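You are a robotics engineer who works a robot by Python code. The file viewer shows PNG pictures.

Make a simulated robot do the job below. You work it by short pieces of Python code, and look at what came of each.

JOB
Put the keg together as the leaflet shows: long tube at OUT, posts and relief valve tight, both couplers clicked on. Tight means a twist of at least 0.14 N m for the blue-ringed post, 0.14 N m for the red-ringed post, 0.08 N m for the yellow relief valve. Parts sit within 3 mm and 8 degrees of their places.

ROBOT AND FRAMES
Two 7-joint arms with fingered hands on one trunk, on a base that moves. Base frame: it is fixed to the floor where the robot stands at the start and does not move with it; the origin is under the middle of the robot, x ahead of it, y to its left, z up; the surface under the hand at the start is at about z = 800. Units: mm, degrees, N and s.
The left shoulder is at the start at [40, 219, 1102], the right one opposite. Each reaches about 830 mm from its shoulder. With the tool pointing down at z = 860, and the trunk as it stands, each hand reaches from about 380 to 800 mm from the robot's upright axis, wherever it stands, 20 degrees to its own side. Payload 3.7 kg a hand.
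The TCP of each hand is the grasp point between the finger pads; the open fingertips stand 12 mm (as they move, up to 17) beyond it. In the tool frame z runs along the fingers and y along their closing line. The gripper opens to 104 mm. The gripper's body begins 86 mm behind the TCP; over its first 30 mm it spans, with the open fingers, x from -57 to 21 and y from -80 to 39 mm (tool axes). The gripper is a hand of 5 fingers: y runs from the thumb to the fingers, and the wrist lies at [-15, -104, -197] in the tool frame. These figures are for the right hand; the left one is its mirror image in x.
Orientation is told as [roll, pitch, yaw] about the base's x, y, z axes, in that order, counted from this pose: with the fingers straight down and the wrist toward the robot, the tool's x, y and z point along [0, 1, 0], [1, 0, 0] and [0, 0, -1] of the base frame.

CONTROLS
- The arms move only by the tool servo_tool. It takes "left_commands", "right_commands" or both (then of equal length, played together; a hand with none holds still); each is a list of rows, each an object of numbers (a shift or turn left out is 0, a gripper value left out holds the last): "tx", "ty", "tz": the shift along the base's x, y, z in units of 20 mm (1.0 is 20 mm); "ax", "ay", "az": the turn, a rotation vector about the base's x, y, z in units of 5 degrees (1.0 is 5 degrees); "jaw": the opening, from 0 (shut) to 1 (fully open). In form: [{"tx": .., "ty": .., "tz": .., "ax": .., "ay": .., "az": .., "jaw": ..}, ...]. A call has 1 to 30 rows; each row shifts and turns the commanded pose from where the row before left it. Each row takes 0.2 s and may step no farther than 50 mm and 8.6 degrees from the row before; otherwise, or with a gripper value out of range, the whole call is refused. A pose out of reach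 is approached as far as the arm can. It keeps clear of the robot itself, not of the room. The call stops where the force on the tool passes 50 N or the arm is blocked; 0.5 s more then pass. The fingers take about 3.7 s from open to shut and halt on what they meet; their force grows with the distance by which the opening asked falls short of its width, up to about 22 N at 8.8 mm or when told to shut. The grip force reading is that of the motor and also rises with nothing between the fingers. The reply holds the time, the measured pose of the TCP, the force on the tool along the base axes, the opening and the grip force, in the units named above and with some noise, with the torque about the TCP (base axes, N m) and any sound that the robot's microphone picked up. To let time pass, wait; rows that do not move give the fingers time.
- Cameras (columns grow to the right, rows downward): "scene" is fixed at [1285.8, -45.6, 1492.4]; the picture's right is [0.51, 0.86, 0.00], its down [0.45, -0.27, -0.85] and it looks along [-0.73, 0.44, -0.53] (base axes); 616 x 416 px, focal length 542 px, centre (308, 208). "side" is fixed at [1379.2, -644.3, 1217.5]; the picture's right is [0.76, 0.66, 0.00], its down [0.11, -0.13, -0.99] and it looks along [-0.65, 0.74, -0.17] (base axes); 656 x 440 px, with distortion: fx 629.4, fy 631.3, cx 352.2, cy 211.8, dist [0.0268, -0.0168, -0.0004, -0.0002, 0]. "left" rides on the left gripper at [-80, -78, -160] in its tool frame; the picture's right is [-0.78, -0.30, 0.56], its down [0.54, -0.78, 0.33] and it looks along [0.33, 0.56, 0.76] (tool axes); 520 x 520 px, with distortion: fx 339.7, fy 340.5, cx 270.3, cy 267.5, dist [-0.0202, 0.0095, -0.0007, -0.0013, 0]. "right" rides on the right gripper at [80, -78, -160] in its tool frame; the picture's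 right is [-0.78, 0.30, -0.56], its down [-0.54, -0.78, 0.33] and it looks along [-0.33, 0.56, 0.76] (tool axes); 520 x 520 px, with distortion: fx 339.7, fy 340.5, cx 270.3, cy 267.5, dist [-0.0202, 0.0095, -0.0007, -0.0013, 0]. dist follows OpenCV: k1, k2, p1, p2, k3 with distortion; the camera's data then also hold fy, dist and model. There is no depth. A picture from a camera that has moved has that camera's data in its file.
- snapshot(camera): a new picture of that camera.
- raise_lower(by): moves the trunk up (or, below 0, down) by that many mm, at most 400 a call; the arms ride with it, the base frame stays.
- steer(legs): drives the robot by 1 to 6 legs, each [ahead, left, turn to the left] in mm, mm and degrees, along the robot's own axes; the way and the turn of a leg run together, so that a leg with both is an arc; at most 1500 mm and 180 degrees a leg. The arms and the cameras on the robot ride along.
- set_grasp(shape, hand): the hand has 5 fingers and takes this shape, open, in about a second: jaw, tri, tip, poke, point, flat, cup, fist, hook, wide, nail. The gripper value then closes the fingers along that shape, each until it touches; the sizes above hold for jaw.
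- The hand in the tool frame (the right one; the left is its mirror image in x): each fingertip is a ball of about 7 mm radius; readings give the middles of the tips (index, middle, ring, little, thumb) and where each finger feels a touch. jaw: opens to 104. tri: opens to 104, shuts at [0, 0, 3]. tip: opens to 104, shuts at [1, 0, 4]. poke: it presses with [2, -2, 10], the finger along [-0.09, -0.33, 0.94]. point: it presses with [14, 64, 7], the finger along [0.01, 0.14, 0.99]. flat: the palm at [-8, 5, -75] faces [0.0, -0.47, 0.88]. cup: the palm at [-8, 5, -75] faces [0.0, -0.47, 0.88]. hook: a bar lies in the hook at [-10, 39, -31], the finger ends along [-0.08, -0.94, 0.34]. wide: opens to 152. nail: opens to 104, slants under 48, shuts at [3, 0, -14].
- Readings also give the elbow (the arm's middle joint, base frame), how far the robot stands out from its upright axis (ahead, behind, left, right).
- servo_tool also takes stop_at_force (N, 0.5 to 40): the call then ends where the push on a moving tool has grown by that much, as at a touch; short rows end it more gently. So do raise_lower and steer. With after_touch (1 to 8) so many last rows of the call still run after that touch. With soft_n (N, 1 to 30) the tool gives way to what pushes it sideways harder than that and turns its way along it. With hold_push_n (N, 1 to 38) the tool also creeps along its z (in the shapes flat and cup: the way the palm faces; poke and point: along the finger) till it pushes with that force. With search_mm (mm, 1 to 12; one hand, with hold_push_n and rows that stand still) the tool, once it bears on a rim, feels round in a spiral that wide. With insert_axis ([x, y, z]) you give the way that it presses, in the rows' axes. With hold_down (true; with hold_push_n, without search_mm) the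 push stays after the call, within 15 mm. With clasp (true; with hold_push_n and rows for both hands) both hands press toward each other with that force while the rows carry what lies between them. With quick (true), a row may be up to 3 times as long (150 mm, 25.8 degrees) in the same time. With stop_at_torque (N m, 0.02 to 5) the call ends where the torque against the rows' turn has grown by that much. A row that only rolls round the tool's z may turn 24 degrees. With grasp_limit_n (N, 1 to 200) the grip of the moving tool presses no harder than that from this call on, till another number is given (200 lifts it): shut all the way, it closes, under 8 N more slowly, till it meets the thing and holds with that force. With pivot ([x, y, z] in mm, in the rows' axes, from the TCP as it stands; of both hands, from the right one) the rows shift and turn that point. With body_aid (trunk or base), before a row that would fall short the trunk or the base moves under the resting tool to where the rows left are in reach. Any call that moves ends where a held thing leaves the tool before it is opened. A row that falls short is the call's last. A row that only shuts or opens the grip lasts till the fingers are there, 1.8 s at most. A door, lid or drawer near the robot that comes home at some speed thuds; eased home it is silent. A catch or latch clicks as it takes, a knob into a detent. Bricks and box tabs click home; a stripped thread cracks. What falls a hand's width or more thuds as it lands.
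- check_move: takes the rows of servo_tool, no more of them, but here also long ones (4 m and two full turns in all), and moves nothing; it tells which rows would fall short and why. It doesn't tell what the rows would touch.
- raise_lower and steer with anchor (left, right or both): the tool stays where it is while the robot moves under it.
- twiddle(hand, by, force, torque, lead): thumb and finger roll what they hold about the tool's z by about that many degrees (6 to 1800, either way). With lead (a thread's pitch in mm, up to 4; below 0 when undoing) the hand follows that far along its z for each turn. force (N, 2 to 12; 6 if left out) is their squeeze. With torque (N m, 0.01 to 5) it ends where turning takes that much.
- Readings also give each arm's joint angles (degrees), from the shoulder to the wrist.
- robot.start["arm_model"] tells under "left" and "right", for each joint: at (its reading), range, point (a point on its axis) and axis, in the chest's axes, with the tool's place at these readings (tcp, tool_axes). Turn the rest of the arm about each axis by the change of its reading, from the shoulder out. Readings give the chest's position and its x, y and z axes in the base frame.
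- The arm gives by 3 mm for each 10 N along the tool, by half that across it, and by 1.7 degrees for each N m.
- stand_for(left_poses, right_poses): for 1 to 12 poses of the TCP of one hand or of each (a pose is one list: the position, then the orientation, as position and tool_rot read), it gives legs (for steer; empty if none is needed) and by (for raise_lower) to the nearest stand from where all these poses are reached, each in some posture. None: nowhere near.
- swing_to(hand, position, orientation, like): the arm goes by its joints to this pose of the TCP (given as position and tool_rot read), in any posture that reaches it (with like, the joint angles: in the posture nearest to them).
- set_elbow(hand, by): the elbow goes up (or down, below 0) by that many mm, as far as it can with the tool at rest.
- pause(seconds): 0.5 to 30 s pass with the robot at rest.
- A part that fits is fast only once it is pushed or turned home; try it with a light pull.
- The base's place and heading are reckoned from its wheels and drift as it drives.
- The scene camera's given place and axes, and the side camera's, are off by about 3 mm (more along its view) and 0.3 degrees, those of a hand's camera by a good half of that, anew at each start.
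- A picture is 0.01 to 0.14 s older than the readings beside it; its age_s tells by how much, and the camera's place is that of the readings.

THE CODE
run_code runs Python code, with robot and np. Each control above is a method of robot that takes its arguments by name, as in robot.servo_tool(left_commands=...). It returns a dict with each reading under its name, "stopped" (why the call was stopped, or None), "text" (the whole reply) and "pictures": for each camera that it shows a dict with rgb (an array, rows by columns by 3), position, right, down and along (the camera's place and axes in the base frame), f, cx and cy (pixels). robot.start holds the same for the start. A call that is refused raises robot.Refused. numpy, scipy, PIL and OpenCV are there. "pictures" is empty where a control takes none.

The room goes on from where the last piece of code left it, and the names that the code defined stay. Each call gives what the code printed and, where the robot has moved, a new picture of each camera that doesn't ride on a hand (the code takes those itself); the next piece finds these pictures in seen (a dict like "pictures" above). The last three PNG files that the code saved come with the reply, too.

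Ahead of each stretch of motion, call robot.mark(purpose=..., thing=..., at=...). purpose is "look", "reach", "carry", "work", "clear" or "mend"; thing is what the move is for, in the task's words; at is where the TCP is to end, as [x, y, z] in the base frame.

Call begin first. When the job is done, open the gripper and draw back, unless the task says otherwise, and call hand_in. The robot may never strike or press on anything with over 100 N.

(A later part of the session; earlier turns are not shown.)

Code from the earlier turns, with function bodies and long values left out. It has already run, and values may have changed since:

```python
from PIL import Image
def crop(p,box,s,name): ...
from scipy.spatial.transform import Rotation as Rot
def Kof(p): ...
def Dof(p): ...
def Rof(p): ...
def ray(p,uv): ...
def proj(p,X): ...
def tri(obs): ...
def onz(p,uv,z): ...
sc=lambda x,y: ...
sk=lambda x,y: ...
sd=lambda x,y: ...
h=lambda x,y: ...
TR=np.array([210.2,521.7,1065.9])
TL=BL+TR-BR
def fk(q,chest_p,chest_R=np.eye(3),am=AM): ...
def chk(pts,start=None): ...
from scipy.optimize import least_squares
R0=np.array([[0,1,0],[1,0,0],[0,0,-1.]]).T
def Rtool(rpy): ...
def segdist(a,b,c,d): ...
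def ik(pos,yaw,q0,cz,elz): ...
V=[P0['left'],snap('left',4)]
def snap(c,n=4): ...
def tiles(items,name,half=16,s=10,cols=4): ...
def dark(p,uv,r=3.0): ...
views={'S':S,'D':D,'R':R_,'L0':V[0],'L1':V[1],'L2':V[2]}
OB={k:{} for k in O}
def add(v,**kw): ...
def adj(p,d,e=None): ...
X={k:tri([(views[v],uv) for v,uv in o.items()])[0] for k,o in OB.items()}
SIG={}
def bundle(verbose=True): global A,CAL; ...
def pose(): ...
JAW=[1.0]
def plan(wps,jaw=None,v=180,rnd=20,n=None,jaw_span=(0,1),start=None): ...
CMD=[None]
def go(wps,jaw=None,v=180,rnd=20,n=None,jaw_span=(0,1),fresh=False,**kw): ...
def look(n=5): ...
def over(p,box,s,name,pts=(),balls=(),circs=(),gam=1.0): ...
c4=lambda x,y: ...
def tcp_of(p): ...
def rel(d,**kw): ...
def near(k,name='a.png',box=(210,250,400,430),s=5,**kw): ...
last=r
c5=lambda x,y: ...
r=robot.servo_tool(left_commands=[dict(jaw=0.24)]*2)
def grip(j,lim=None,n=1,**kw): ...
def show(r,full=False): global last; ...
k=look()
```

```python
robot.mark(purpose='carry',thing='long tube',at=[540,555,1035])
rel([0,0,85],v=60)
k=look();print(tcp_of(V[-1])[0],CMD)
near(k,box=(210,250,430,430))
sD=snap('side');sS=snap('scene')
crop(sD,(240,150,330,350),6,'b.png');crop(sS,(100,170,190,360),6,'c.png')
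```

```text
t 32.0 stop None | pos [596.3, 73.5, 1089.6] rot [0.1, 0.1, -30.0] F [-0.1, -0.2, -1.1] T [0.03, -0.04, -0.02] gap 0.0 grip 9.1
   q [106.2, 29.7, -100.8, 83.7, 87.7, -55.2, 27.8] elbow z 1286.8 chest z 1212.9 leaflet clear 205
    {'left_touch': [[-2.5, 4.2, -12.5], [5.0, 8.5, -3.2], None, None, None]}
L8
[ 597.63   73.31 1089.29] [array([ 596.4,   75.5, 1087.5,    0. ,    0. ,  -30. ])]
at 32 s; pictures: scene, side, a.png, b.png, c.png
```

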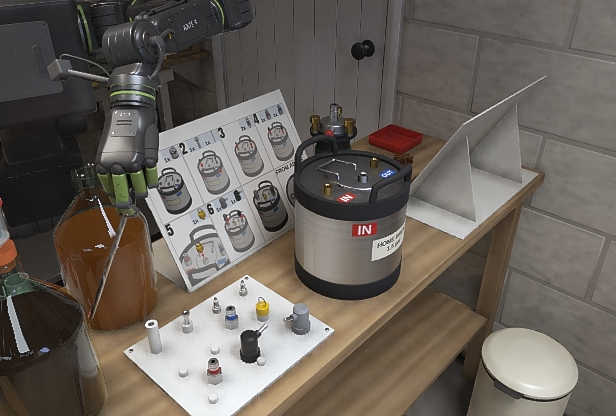

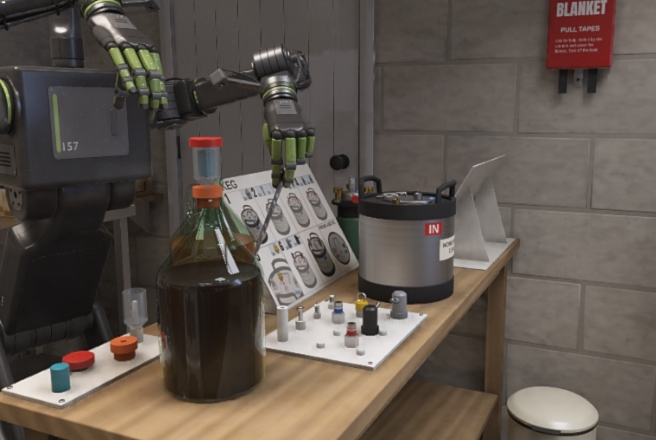

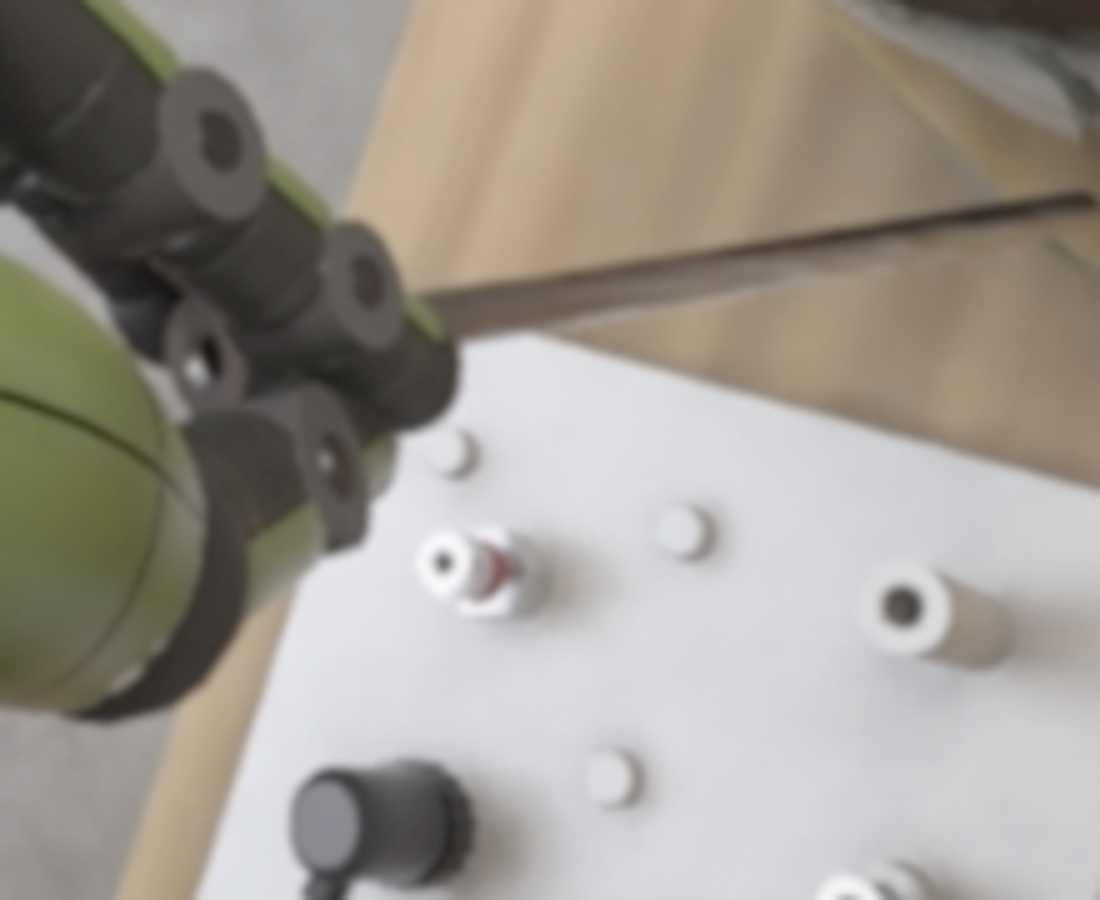

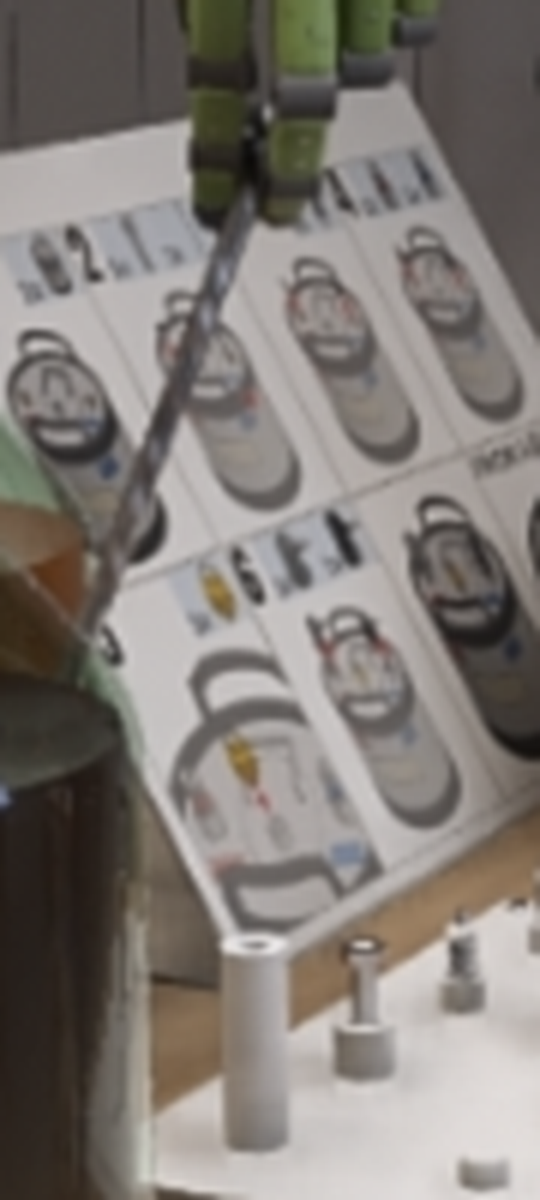

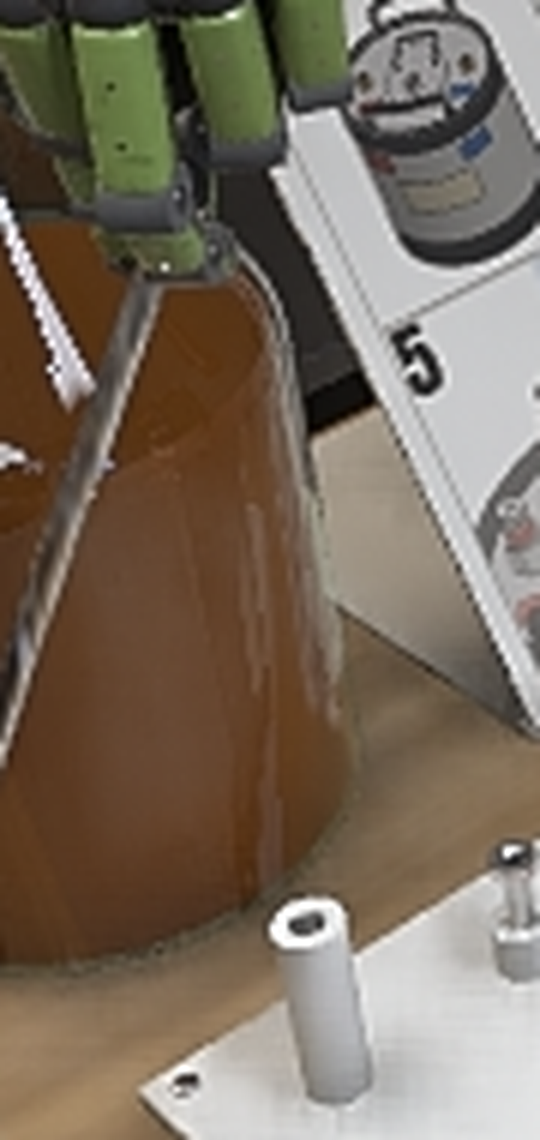

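```python
print(last['left_fingertips'])
near('L8',box=(210,200,520,420),s=4)
crop(sS,(60,170,170,340),6,'b.png')
pr=snap('right');crop(pr,(0,0,520,520),2,'c.png')
```

```text
[[-7.5, -0.8, 3.7], [10.1, 4.3, 2.3], [24.9, -4.0, -64.8], [36.9, -6.5, -71.0], [1.6, -3.8, 0.9]]
at 32 s; pictures: a.png, b.png, c.png
```

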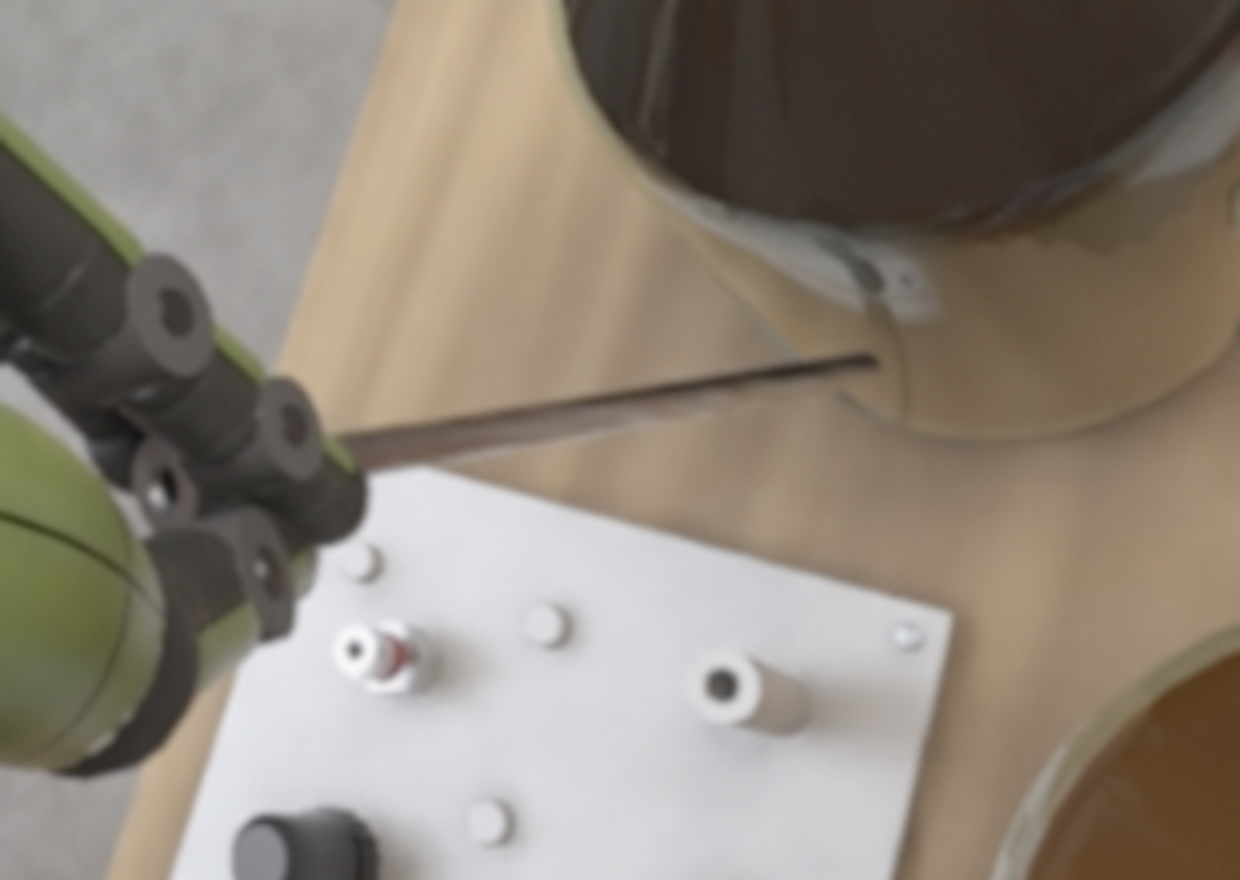

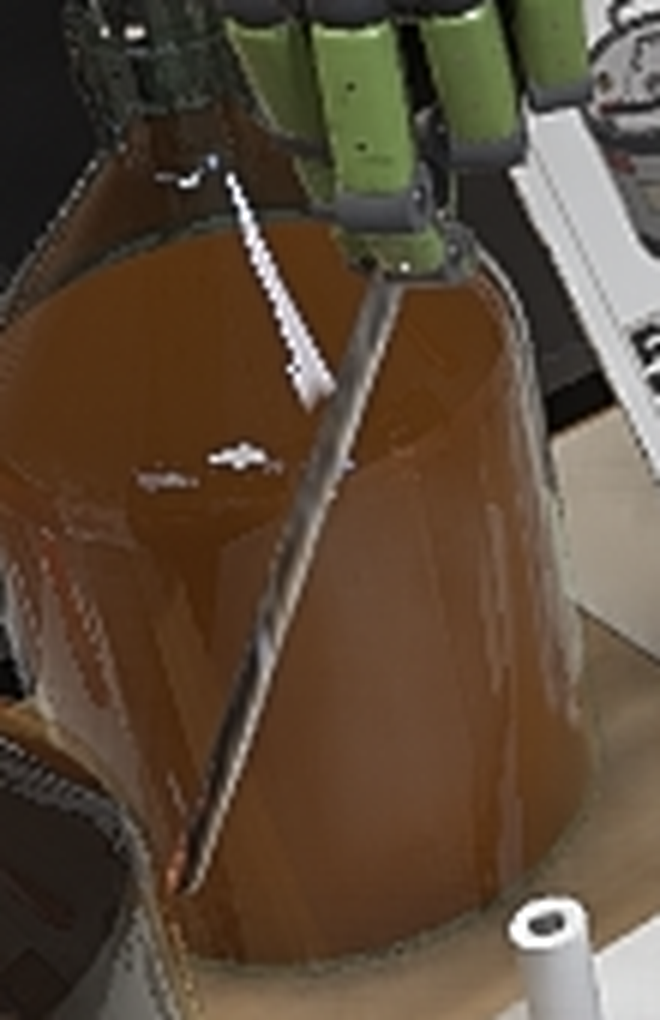

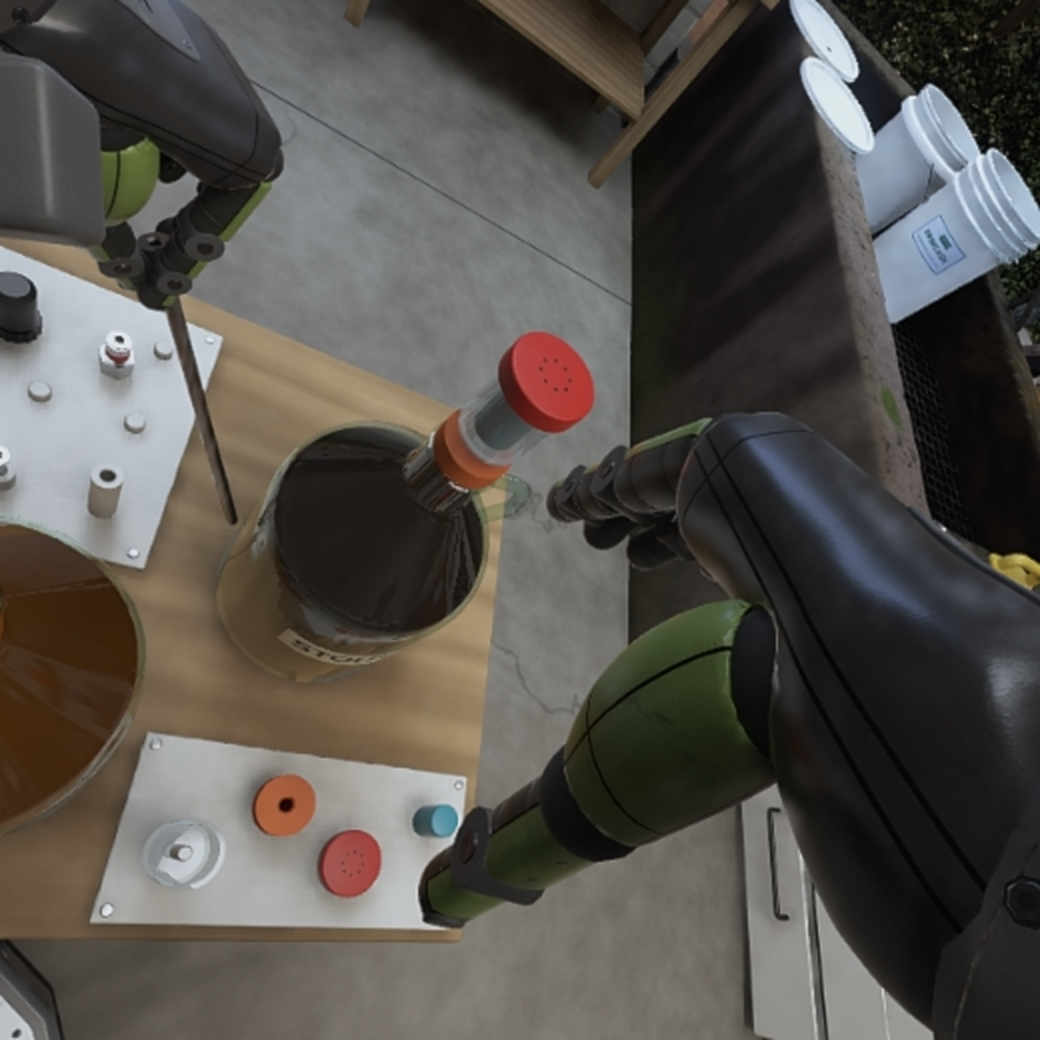

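```python
aR=adj(pr,CAL['R'])
tip,res=tri([(A['S'],(60+186/6,170+890/6)),(aR,h(233,522)),(A['L8'],(210+877/4,200+369/4))]);print(tip,res)
fl,res=tri([(aR,h(153,242)),(A['L8'],(210+163/4,200+485/4))]);print(fl,res)
ax=(fl-tip);print(np.linalg.norm(ax),ax/np.linalg.norm(ax))
t,Rt=tcp_of(V[8]);print(Rt.T@(fl-t),Rt.T@(tip-t))
over(aR,(40,80,150,180),9,'a.png',gam=.5)
print('holder',tri([(A['S'],(60+547/6,170+921/6)),(aR,h(107,476)),(A['L8'],(210+722/4,200+685/4)),(A['D'],(240+253/6,150+944/6))]))
```

```text
[589.82 -11.27 917.08] [array([-0.6,  0.1]), array([0.3, 0.2]), array([-0.8,  1. ])]
[ 590.31   70.5  1120.42] [array([ 0.7, -1.6]), array([2.7, 1.1])]
219.172218667539 [0.   0.37 0.93]
[ -6.01  -4.87 -31.16] [-77.61  35.37 172.05]
holder (array([594.42,  73.71, 868.09]), [array([0.2, 0.1]), array([ 1.1, -0.5]), array([1. , 1.2]), array([ 0. , -0.1])])
at 32 s; pictures: a.png
```

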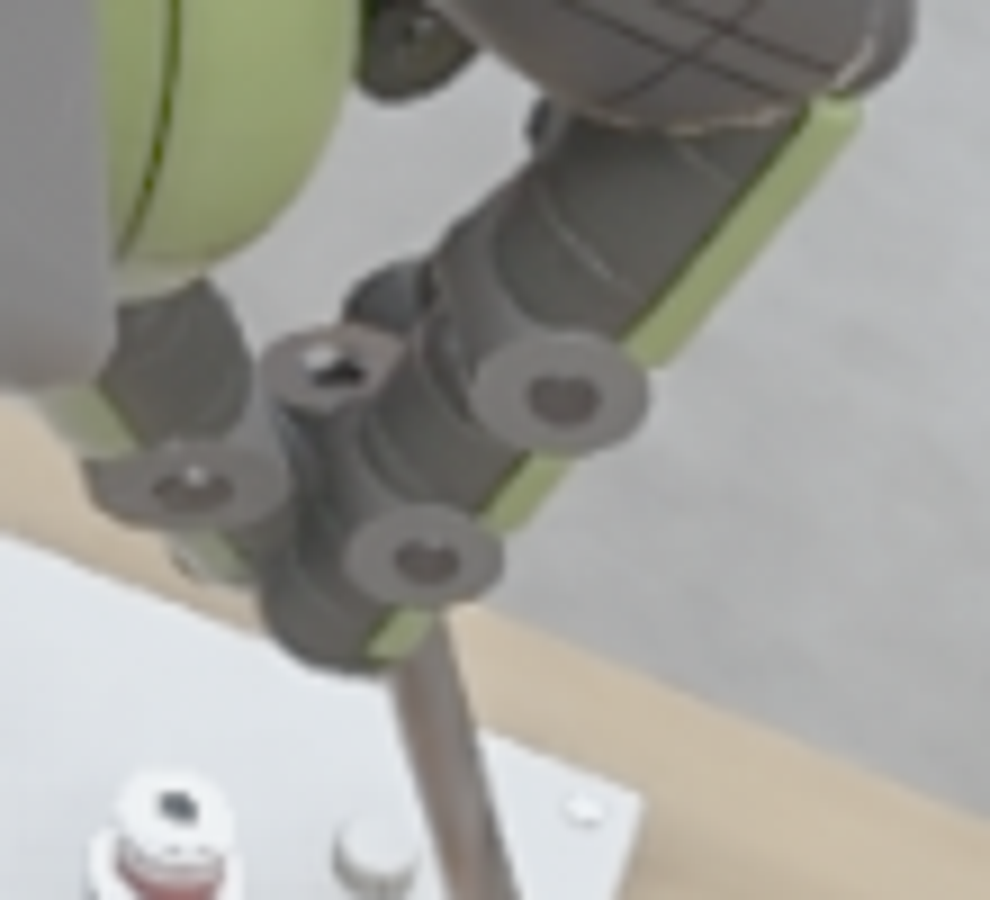

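```python
o,d=ray(A['L8'],(210+163/4,200+485/4))
ss=np.linspace(150,220,200);c=o+ss[:,None]*d;fl=c[np.argmin(abs(np.linalg.norm(c-tip,axis=1)-201))];print(Rt.T@(fl-t))
def minrot(a,b):
    a=a/np.linalg.norm(a);b=np.array(b,float);v=np.cross(a,b);return Rot.from_rotvec(v/np.linalg.norm(v)*np.arctan2(np.linalg.norm(v),a@b)).as_matrix()
def rpy(R): return Rot.from_matrix(R@R0.T).as_euler('xyz',degrees=True)
Rn=minrot(tip-fl,[0,0,-1])@Rtool([0,0,-30]);e=rpy(Rn);print(e)
rows,_=plan([(585,160,1170,*(0.6*(e-[0,0,-30])+[0,0,-30])),(570,300,1245,*e),(540,555,1240,*e),(540,555,1040,*e)],start=(CMD[0][:3],CMD[0][3:]))
print(robot.check_move(left_commands=rows)['text'])
go([(585,160,1170,*(0.6*(e-[0,0,-30])+[0,0,-30])),(570,300,1245,*e)],n=28,rnd=50)
k=look();print(tcp_of(V[-1])[0],CMD,last['left_fingertips'])
near(k,box=(210,200,520,420),s=4)
```

```text
[ 9.3  10.08 -7.41]
[ 25.69   7.27 -28.34]
every row is in reach
left fingertips at the last pose, as now bent (base frame): [[535.0, 549.0, 1035.0], [548.0, 560.0, 1042.0], [541.0, 546.0, 1110.0], [544.0, 553.0, 1121.0], [537.0, 557.0, 1042.0]]
t 38.8 stop None | pos [568.0, 297.2, 1247.0] rot [26.1, 7.5, -28.2] F [-0.2, 0.3, -0.5] T [-0.04, 0.0, 0.0] gap 0.0 grip 9.1
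   q [127.0, 45.1, -102.8, 83.2, 87.6, -79.3, -1.1] elbow z 1351.6 chest z 1212.8 leaflet clear 253
    {'left_touch': [[-2.1, 5.6, -13.1], [5.2, 6.1, -2.6], None, None, None]}
L9
[ 570.72  298.95 1246.64] [array([ 570.  ,  300.  , 1245.  ,   25.69,    7.27,  -28.34])] [[-7.5, -0.8, 3.7], [10.2, 3.1, 2.8], [24.9, -4.0, -64.8], [36.9, -6.5, -71.0], [1.6, -3.8, 0.9]]
at 39 s; pictures: scene, side, a.png
```

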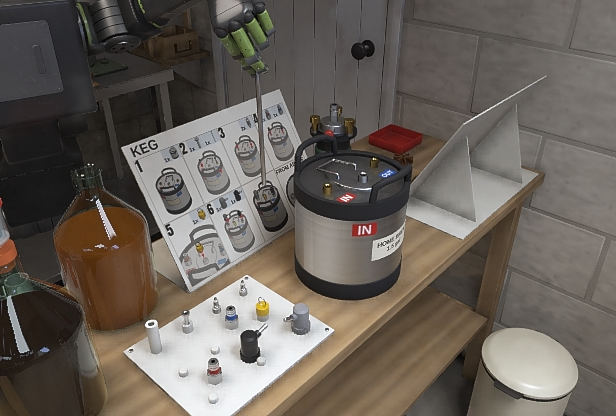

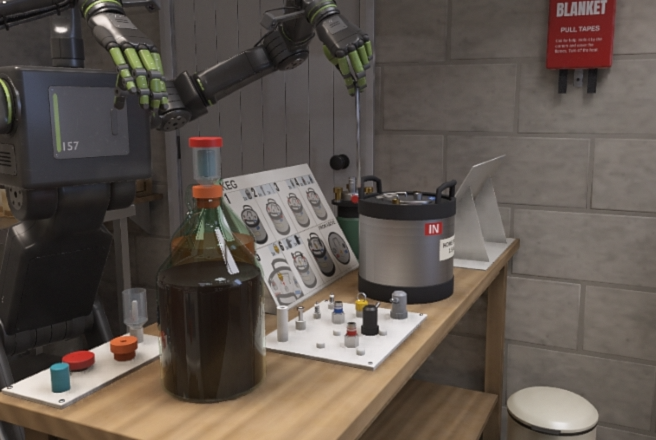

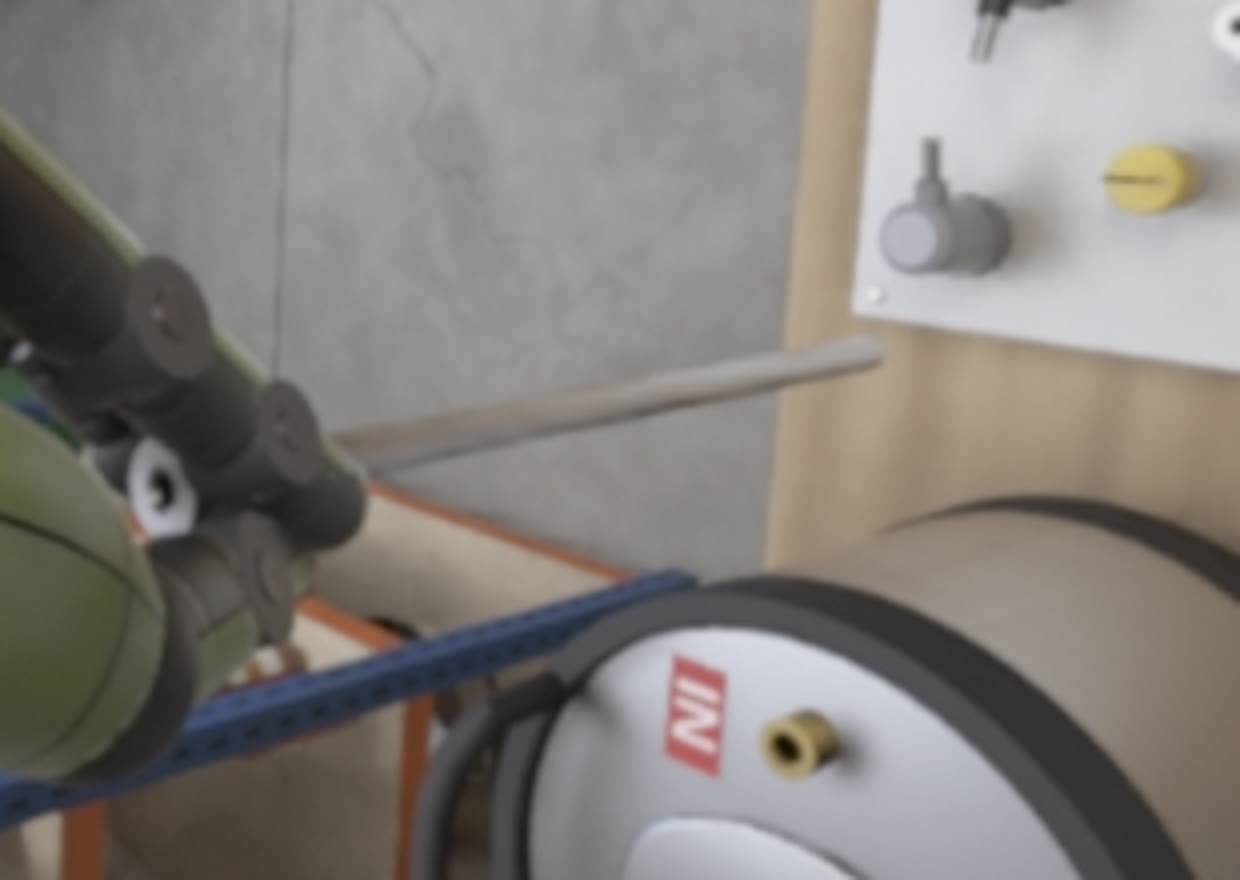

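```python
sD=snap('side');sS=snap('scene')
def plumb(p,xy,z0,z1,box,s,name=None,**kw): return over(p,box,s,name,pts=[(xy[0],xy[1],z) for z in np.linspace(z0,z1,5)],**kw)
def fx(c,p): q=dict(A[c]);q['rgb']=p['rgb'];return q
def side_by(ims,name):
    out=Image.new('RGB',(sum(i.width for i in ims),max(i.height for i in ims)));x=0
    for i in ims: out.paste(i,(x,0));x+=i.width
    out.save(name)
side_by([over(fx('S',sS),(235,55,290,195),7,None),over(fx('D',sD),(335,70,390,210),7,None)],'b.png')
crop(V[9],(260,0,520,520),3,'a.png')
```

```text
at 39 s; pictures: b.png, a.png
```

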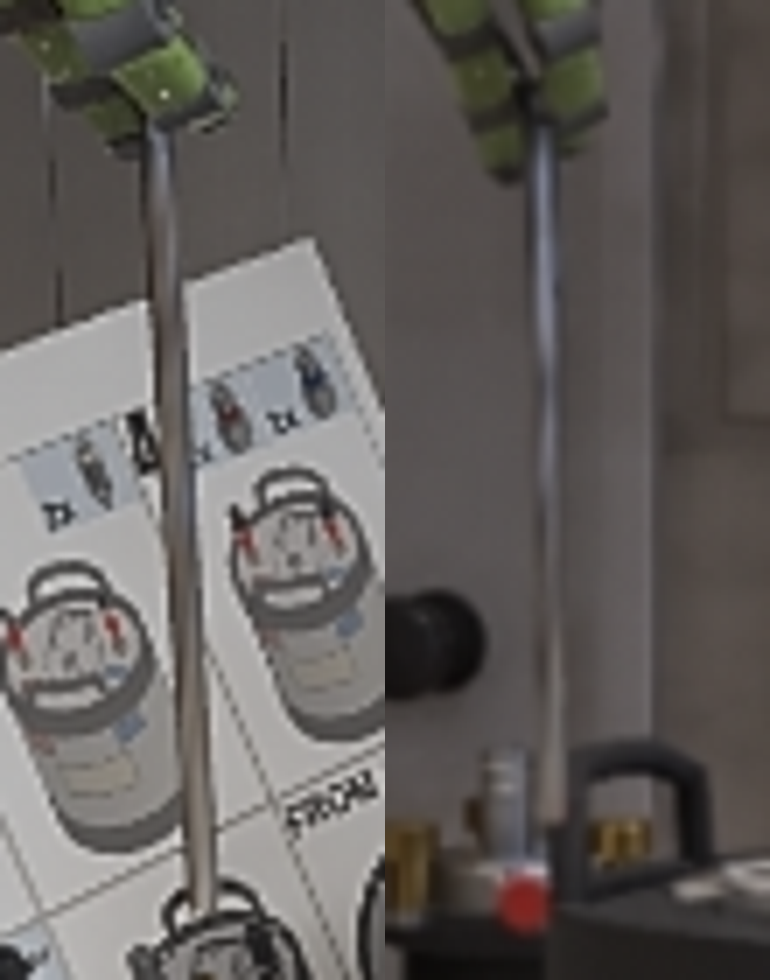

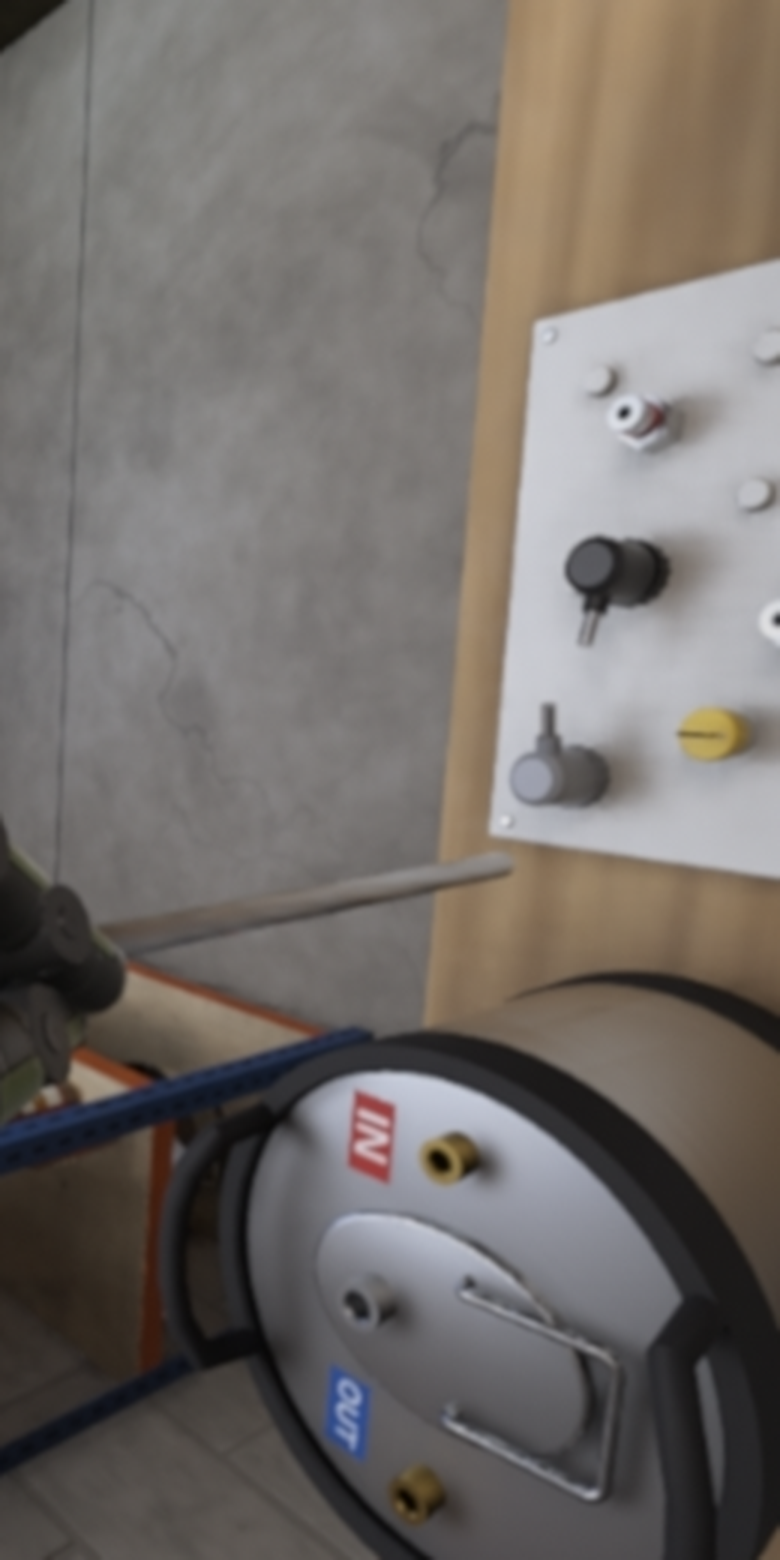

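```python
c3=lambda x,y:(260+x/3,y/3)
add('L9',IN=c3(440,1158),PRV=c3(357,1305),OUT=c3(407,1501),red=dark(V[9],c3(624,412),2.3),scr3=c3(548,335),trayscrew=c3(507,821),grey=c3(533,778),black=c3(589,567),yel=c3(708,735))
import inspect
def bundle(verbose=True):
    global CAL,A
    ks=[k for k in OB if len(OB[k])>1];lv=[v for v in views if v[0]=='L' and any(v in OB[k] for k in ks)]
    for k in ks:
        if k not in X: X[k]=tri([(views[v],uv) for v,uv in OB[k].items()])[0]
    idx={v:[i for i,k in enumerate(ks) if v in OB[k]] for v in views};idx={v:i for v,i in idx.items() if i}
    uvs={v:np.array([OB[ks[i]][v] for i in ii]) for v,ii in idx.items()};sg={v:np.array([SIG.get((ks[i],v),0.35) for i in ii])[:,None] for v,ii in idx.items()}
    def un(x):
        cal={c:x[6*i:6*i+6] for i,c in enumerate('SDRL')};e={v:x[24+6*i:30+6*i] for i,v in enumerate(lv)}
        return cal,e,x[24+6*len(lv):].reshape(-1,3)
    def f(x):
        cal,e,pts=un(x);res=[]
        for v,ii in idx.items(): res.append(((proj(adj(views[v],cal[v[0]],e.get(v)),pts[ii])-uvs[v])/sg[v]).ravel())
        for c in 'SD': res.append(cal[c]/np.array([2.5,2.5,5,.25,.25,.25]))
        for c in 'RL': res.append(cal[c]/np.array([1.3,1.3,2.5,.15,.15,.15]))
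        for v in lv: res.append(e[v]/np.array([.6,.6,.6,.06,.06,.06]))
        return np.concatenate(res)
    s=least_squares(f,np.r_[np.zeros(24+6*len(lv)),np.concatenate([X[k] for k in ks])],loss='soft_l1',f_scale=1.5,max_nfev=25)
    CAL,e,pts=un(s.x)
    A={v:adj(views[v],CAL[v[0]],e.get(v)) for v in views}
    print(CAL['L'],{v:e[v][:3] for v in lv[-3:]})
    for i,k in enumerate(ks):
        X[k]=pts[i]
        if verbose is True or k in verbose: print(k,pts[i],{v:round(float(np.linalg.norm(proj(A[v],pts[i])[0]-uv)),1) for v,uv in OB[k].items()})
bundle(['IN','OUT','PRV','red','grey','black','yel'])
tip,res=tri([(A['S'],(235+202/7,55+908/7)),(A['D'],(335+(552-385)/7,70+824/7)),(A['L9'],(210+872/4,200+350/4))]);print(tip,res)
def plane(p,uv1,uv2):
    n=np.cross(ray(p,uv1)[1],ray(p,uv2)[1]);return n/np.linalg.norm(n)
N=np.array([plane(A['S'],(235+202/7,55+908/7),(235+157/7,55+160/7)),plane(A['D'],(335+(552-385)/7,70+824/7),(335+(544-385)/7,70+180/7)),plane(A['L9'],(210+872/4,200+350/4),(210+161/4,200+488/4))])
ax=np.linalg.svd(N)[2][-1];ax*=-np.sign(ax[2]);print(ax,N@ax, tip-tcp_of(V[9])[0])
```

```text
[ 0.71 -0.11  0.37 -0.05  0.06  0.05] {'L2': array([-0.69,  0.81, -0.17]), 'L3': array([ 0.31, -1.39,  0.26]), 'L9': array([-0.6 , -0.02,  0.36])}
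red [703.31 134.53 846.93] {'S': 0.2, 'D': 0.1, 'L0': 0.3, 'R': 0.5, 'L2': 0.0, 'L1': 0.3, 'L3': 0.3, 'L9': 0.1}
yel [616.7  263.   837.25] {'S': 0.4, 'D': 0.5, 'L0': 0.5, 'L2': 0.6, 'L1': 0.3, 'L9': 0.5}
black [687.02 203.85 854.99] {'S': 0.2, 'D': 0.3, 'L0': 1.1, 'L1': 0.4, 'L9': 1.2}
grey [675.84 308.67 854.12] {'S': 0.3, 'D': 1.1, 'L0': 0.4, 'L2': 1.0, 'L1': 0.4, 'L9': 0.3}
IN [ 581.54  419.81 1017.87] {'S': 0.3, 'D': 0.2, 'L1': 0.7, 'L9': 0.5}
OUT [ 541.31  555.66 1017.26] {'S': 0.4, 'D': 0.6, 'L9': 0.1}
PRV [ 586.43  495.29 1022.76] {'S': 0.2, 'D': 0.4, 'L1': 0.5, 'L9': 0.1}
[ 583.91  294.27 1055.99] [array([0.2, 0.6]), array([-0.1, -0.5]), array([0.3, 0.2])]
[ 0.03 -0.01 -1.  ] [-0.  0. -0.] [  13.19   -4.68 -190.65]
at 39 s; pictures: none, as the robot has not moved
```

```python
Rc=minrot(ax,[0,0,-1]);off=Rc@(tip-CMD[0][:3]);e=rpy(Rc@Rtool(CMD[0][3:]))
tg=X['OUT']+[0,0,14]-off;print(tg,e)
go([(tg[0]+8,tg[1]-50,1245,*e),(*tg,*e)],n=20,rnd=30)
k=look();print(tcp_of(V[-1])[0],CMD)
sD=snap('side',6);sS=snap('scene',6)
def around(p,Xc,w,hgt,s,up=0,**kw):
    u=np.round(proj(p,Xc)[0]).astype(int);box=(int(u[0]-w),int(u[1]-hgt-up),int(u[0]+w),int(u[1]+hgt));print('box',box,'s',s);return over(p,box,s,None,**kw)
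side_by([around(fx('S',sS),X['OUT'],20,20,7,up=120,gam=.7),around(fx('D',sD),X['OUT'],20,20,7,up=120,gam=.7)],'b.png')
around(A[k],X['OUT'],40,30,12,gam=.7).save('a.png')
```

```text
[ 532.47  560.15 1220.61] [ 25.28   8.8  -28.4 ]
t 43.4 stop None | pos [531.4, 557.7, 1221.0] rot [25.6, 8.6, -28.2] F [-0.6, 0.6, 0.0] T [-0.01, 0.02, 0.01] gap 0.0 grip 9.0
   q [126.4, 65.3, -103.0, 63.9, 91.3, -78.0, -41.2] elbow z 1298.6 chest z 1212.3 leaflet clear 233
    {'left_touch': [[-1.7, 5.4, -13.3], [5.3, 6.2, -1.9], None, None, None]}
L10
[ 533.76  558.85 1221.15] [array([ 532.47,  560.15, 1220.61,   25.28,    8.8 ,  -28.4 ])]
box (355, 19, 395, 179) s 7
box (397, 51, 437, 211) s 7
box (397, 258, 477, 318) s 12
at 43 s; pictures: scene, side, b.png, a.png
```

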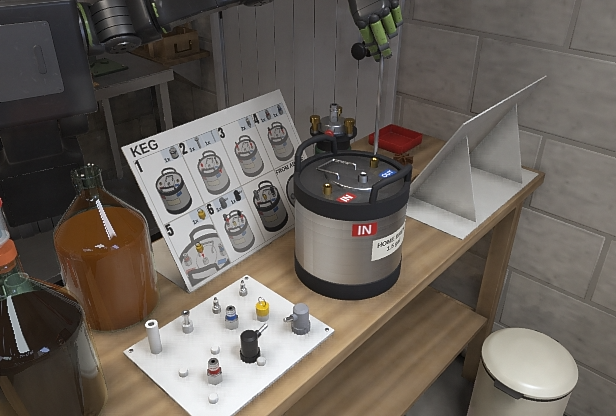

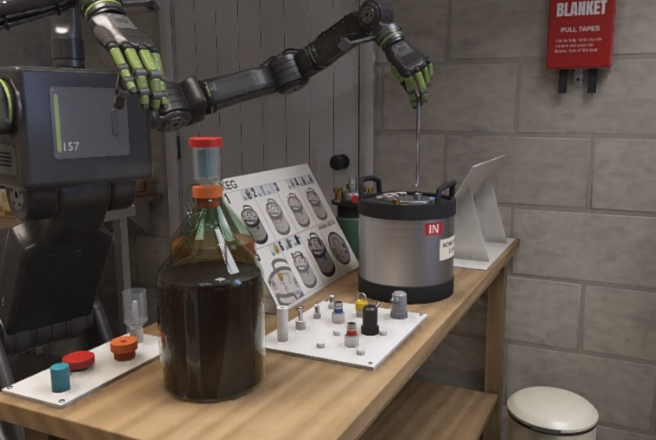

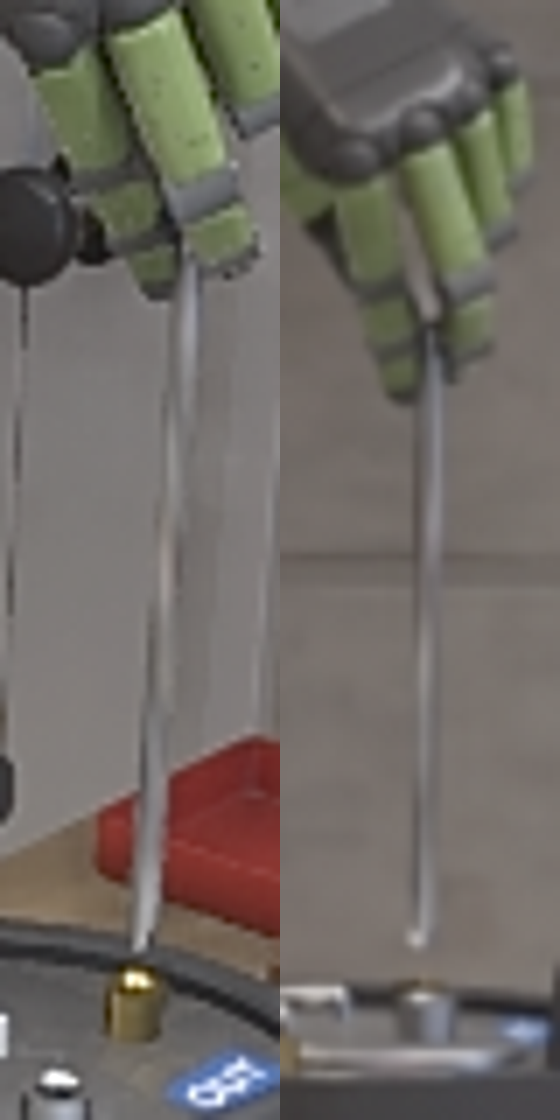

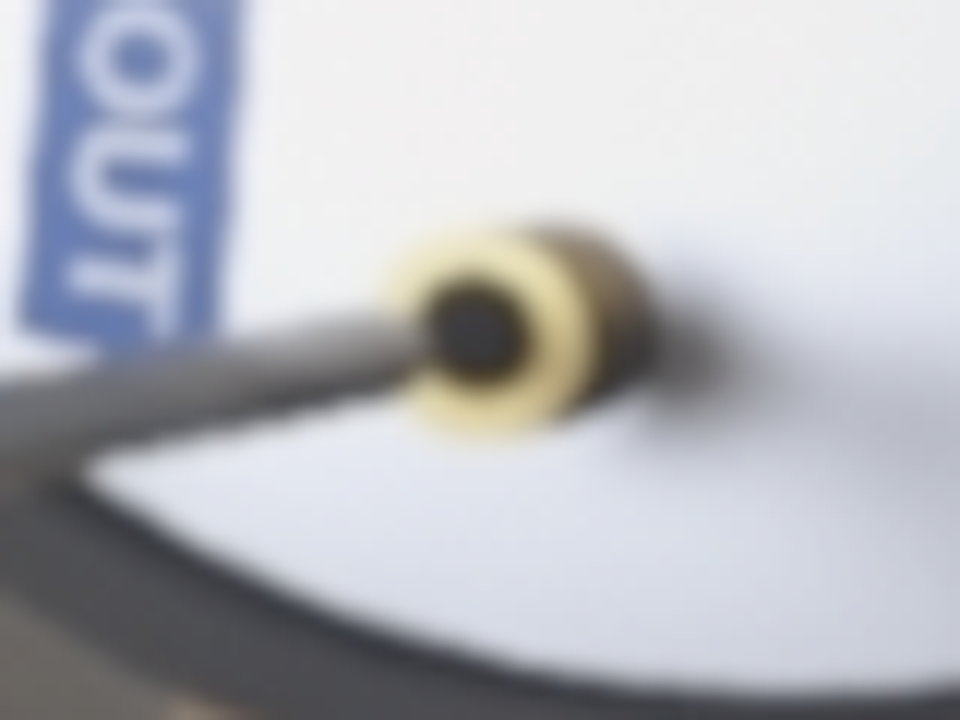

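```python
add('L10',OUT=(397+477/12,258+330/12),IN=dark(V[10],proj(A['L10'],X['IN'])[0],6),PRV=dark(V[10],proj(A['L10'],X['PRV'])[0],6))
SIG[('OUT','L9')]=0.8;SIG[('OUT','D')]=0.8
bundle(['IN','OUT','PRV'])
tip,res=tri([(A['S'],(355+142/7,19+944/7)),(A['D'],(397+(417-280)/7,51+944/7)),(A['L10'],(397+392/12,258+352/12))]);print(tip,res,tip-X['OUT'])
pts=[X['OUT']+[0,0,z] for z in (0,14,25,40,60)]
side_by([around(fx('S',sS),X['OUT'],15,12,16,up=25,gam=.7,pts=pts,circs=[(X['OUT'],8)]),around(fx('D',sD),X['OUT'],15,12,16,up=25,gam=.7,pts=pts)],'b.png')
around(A[k],X['OUT'],40,30,12,gam=.7,pts=pts,circs=[(X['OUT'],8),(tip,3.5)]).save('a.png')
tiles([(n,V[10],OB[n]['L10']) for n in ['IN','OUT','PRV']],'c.png',cols=3)
```

```text
[ 1.12 -0.19  0.68 -0.05  0.08  0.06] {'L3': array([ 0.31, -1.31,  0.34]), 'L9': array([-0.52, -0.19,  0.28]), 'L10': array([-0.11,  0.39,  0.02])}
IN [ 581.16  418.86 1017.94] {'S': 0.3, 'D': 0.2, 'L1': 0.8, 'L9': 0.5, 'L10': 0.1}
OUT [ 541.34  553.22 1018.46] {'S': 0.1, 'D': 1.1, 'L9': 0.4, 'L10': 0.1}
PRV [ 586.1   493.95 1023.02] {'S': 0.2, 'D': 0.5, 'L1': 0.6, 'L9': 0.1, 'L10': 0.1}
[ 541.33  553.81 1029.89] [array([-0.2, -0.1]), array([ 0.5, -0.1]), array([ 1.1, -0.2])] [-0.01  0.59 11.43]
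box (359, 122, 389, 171) s 16
box (402, 154, 432, 203) s 16
box (397, 256, 477, 316) s 12
at 43 s; pictures: b.png, a.png, c.png
```

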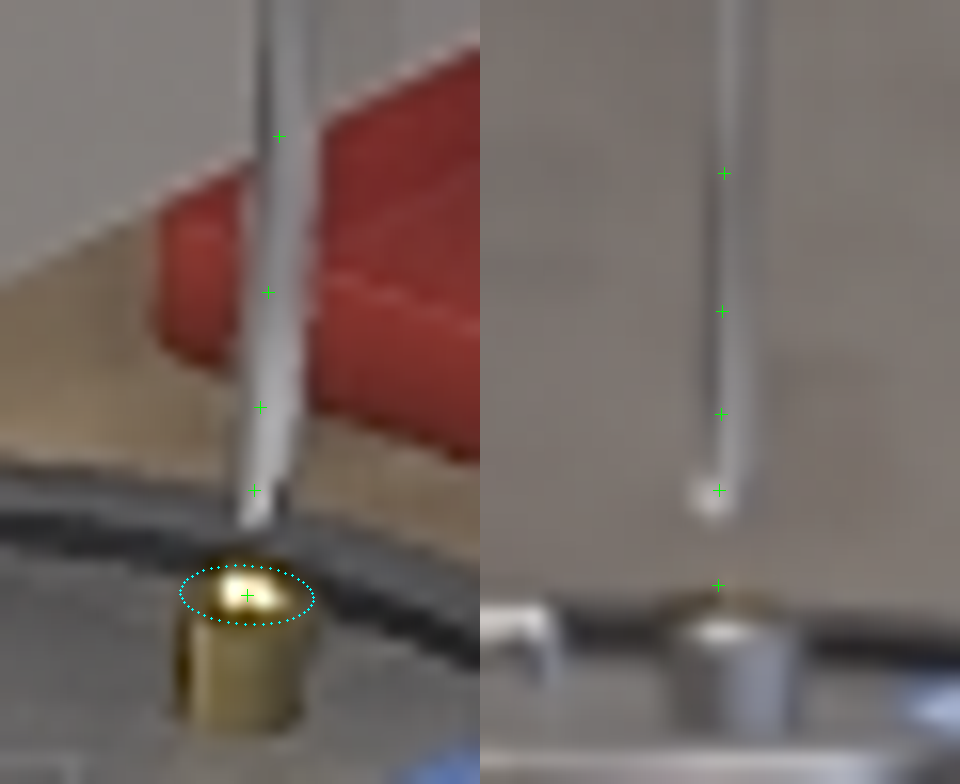

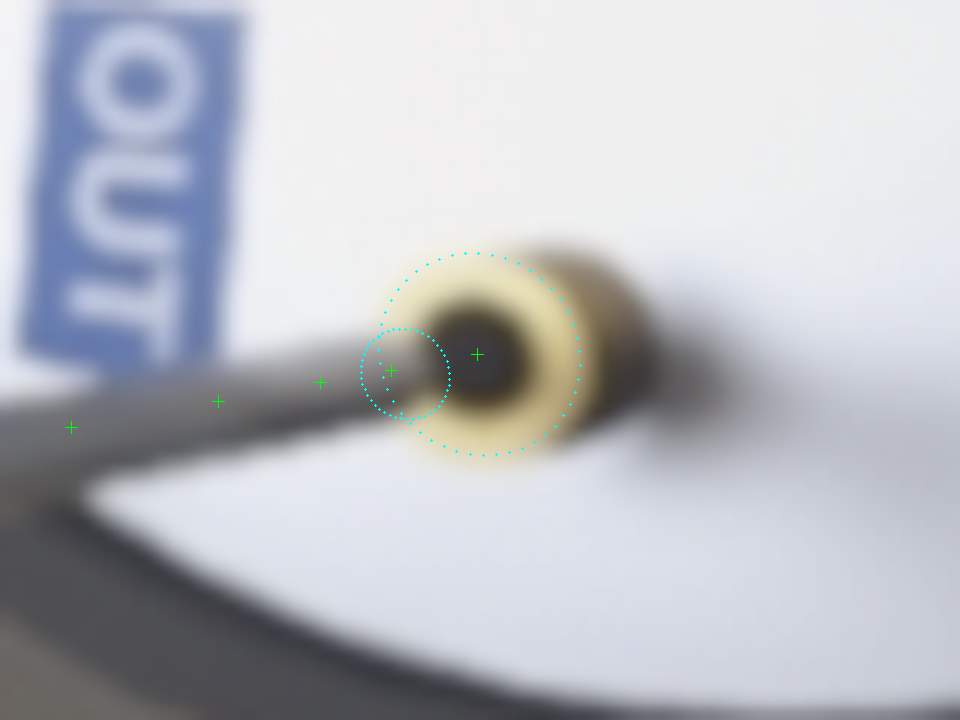

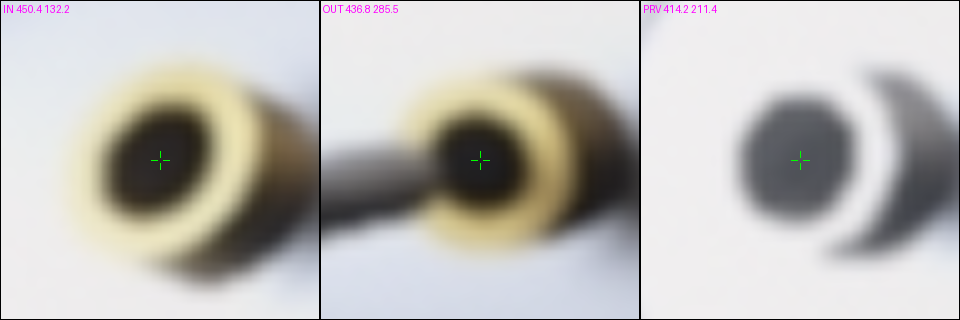

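```python
c=CMD[0].copy()
go([(c[0]-.8,c[1]-.8,c[2]-5,*c[3:]),(c[0]-.8,c[1]-.8,c[2]-22,*c[3:])],n=9,rnd=2,stop_at_force=2.0)
k=look();print(tcp_of(V[-1])[0],CMD)
sD=snap('side',3);sS=snap('scene',3)
side_by([around(fx('S',sS),X['OUT'],15,12,16,up=25,gam=.7,pts=pts),around(fx('D',sD),X['OUT'],15,12,16,up=25,gam=.7,pts=pts)],'b.png')
near(k,box=(210,220,480,380),s=4)
```

```text
t 45.5 stop None | pos [530.7, 556.8, 1199.6] rot [25.6, 8.7, -28.2] F [-0.9, 0.0, 0.0] T [0.02, -0.03, 0.02] gap 0.0 grip 9.1
   q [124.4, 67.7, -103.1, 67.7, 90.5, -75.7, -39.5] elbow z 1289.3 chest z 1212.3 leaflet clear 226
    {'left_touch': [[-3.0, 4.8, -12.9], [5.3, 7.5, -1.6], None, None, None]}
L11
[ 532.21  558.21 1199.1 ] [array([ 531.67,  559.35, 1198.61,   25.28,    8.8 ,  -28.4 ])]
box (359, 122, 389, 171) s 16
box (402, 154, 432, 203) s 16
at 46 s; pictures: scene, side, b.png, a.png
```

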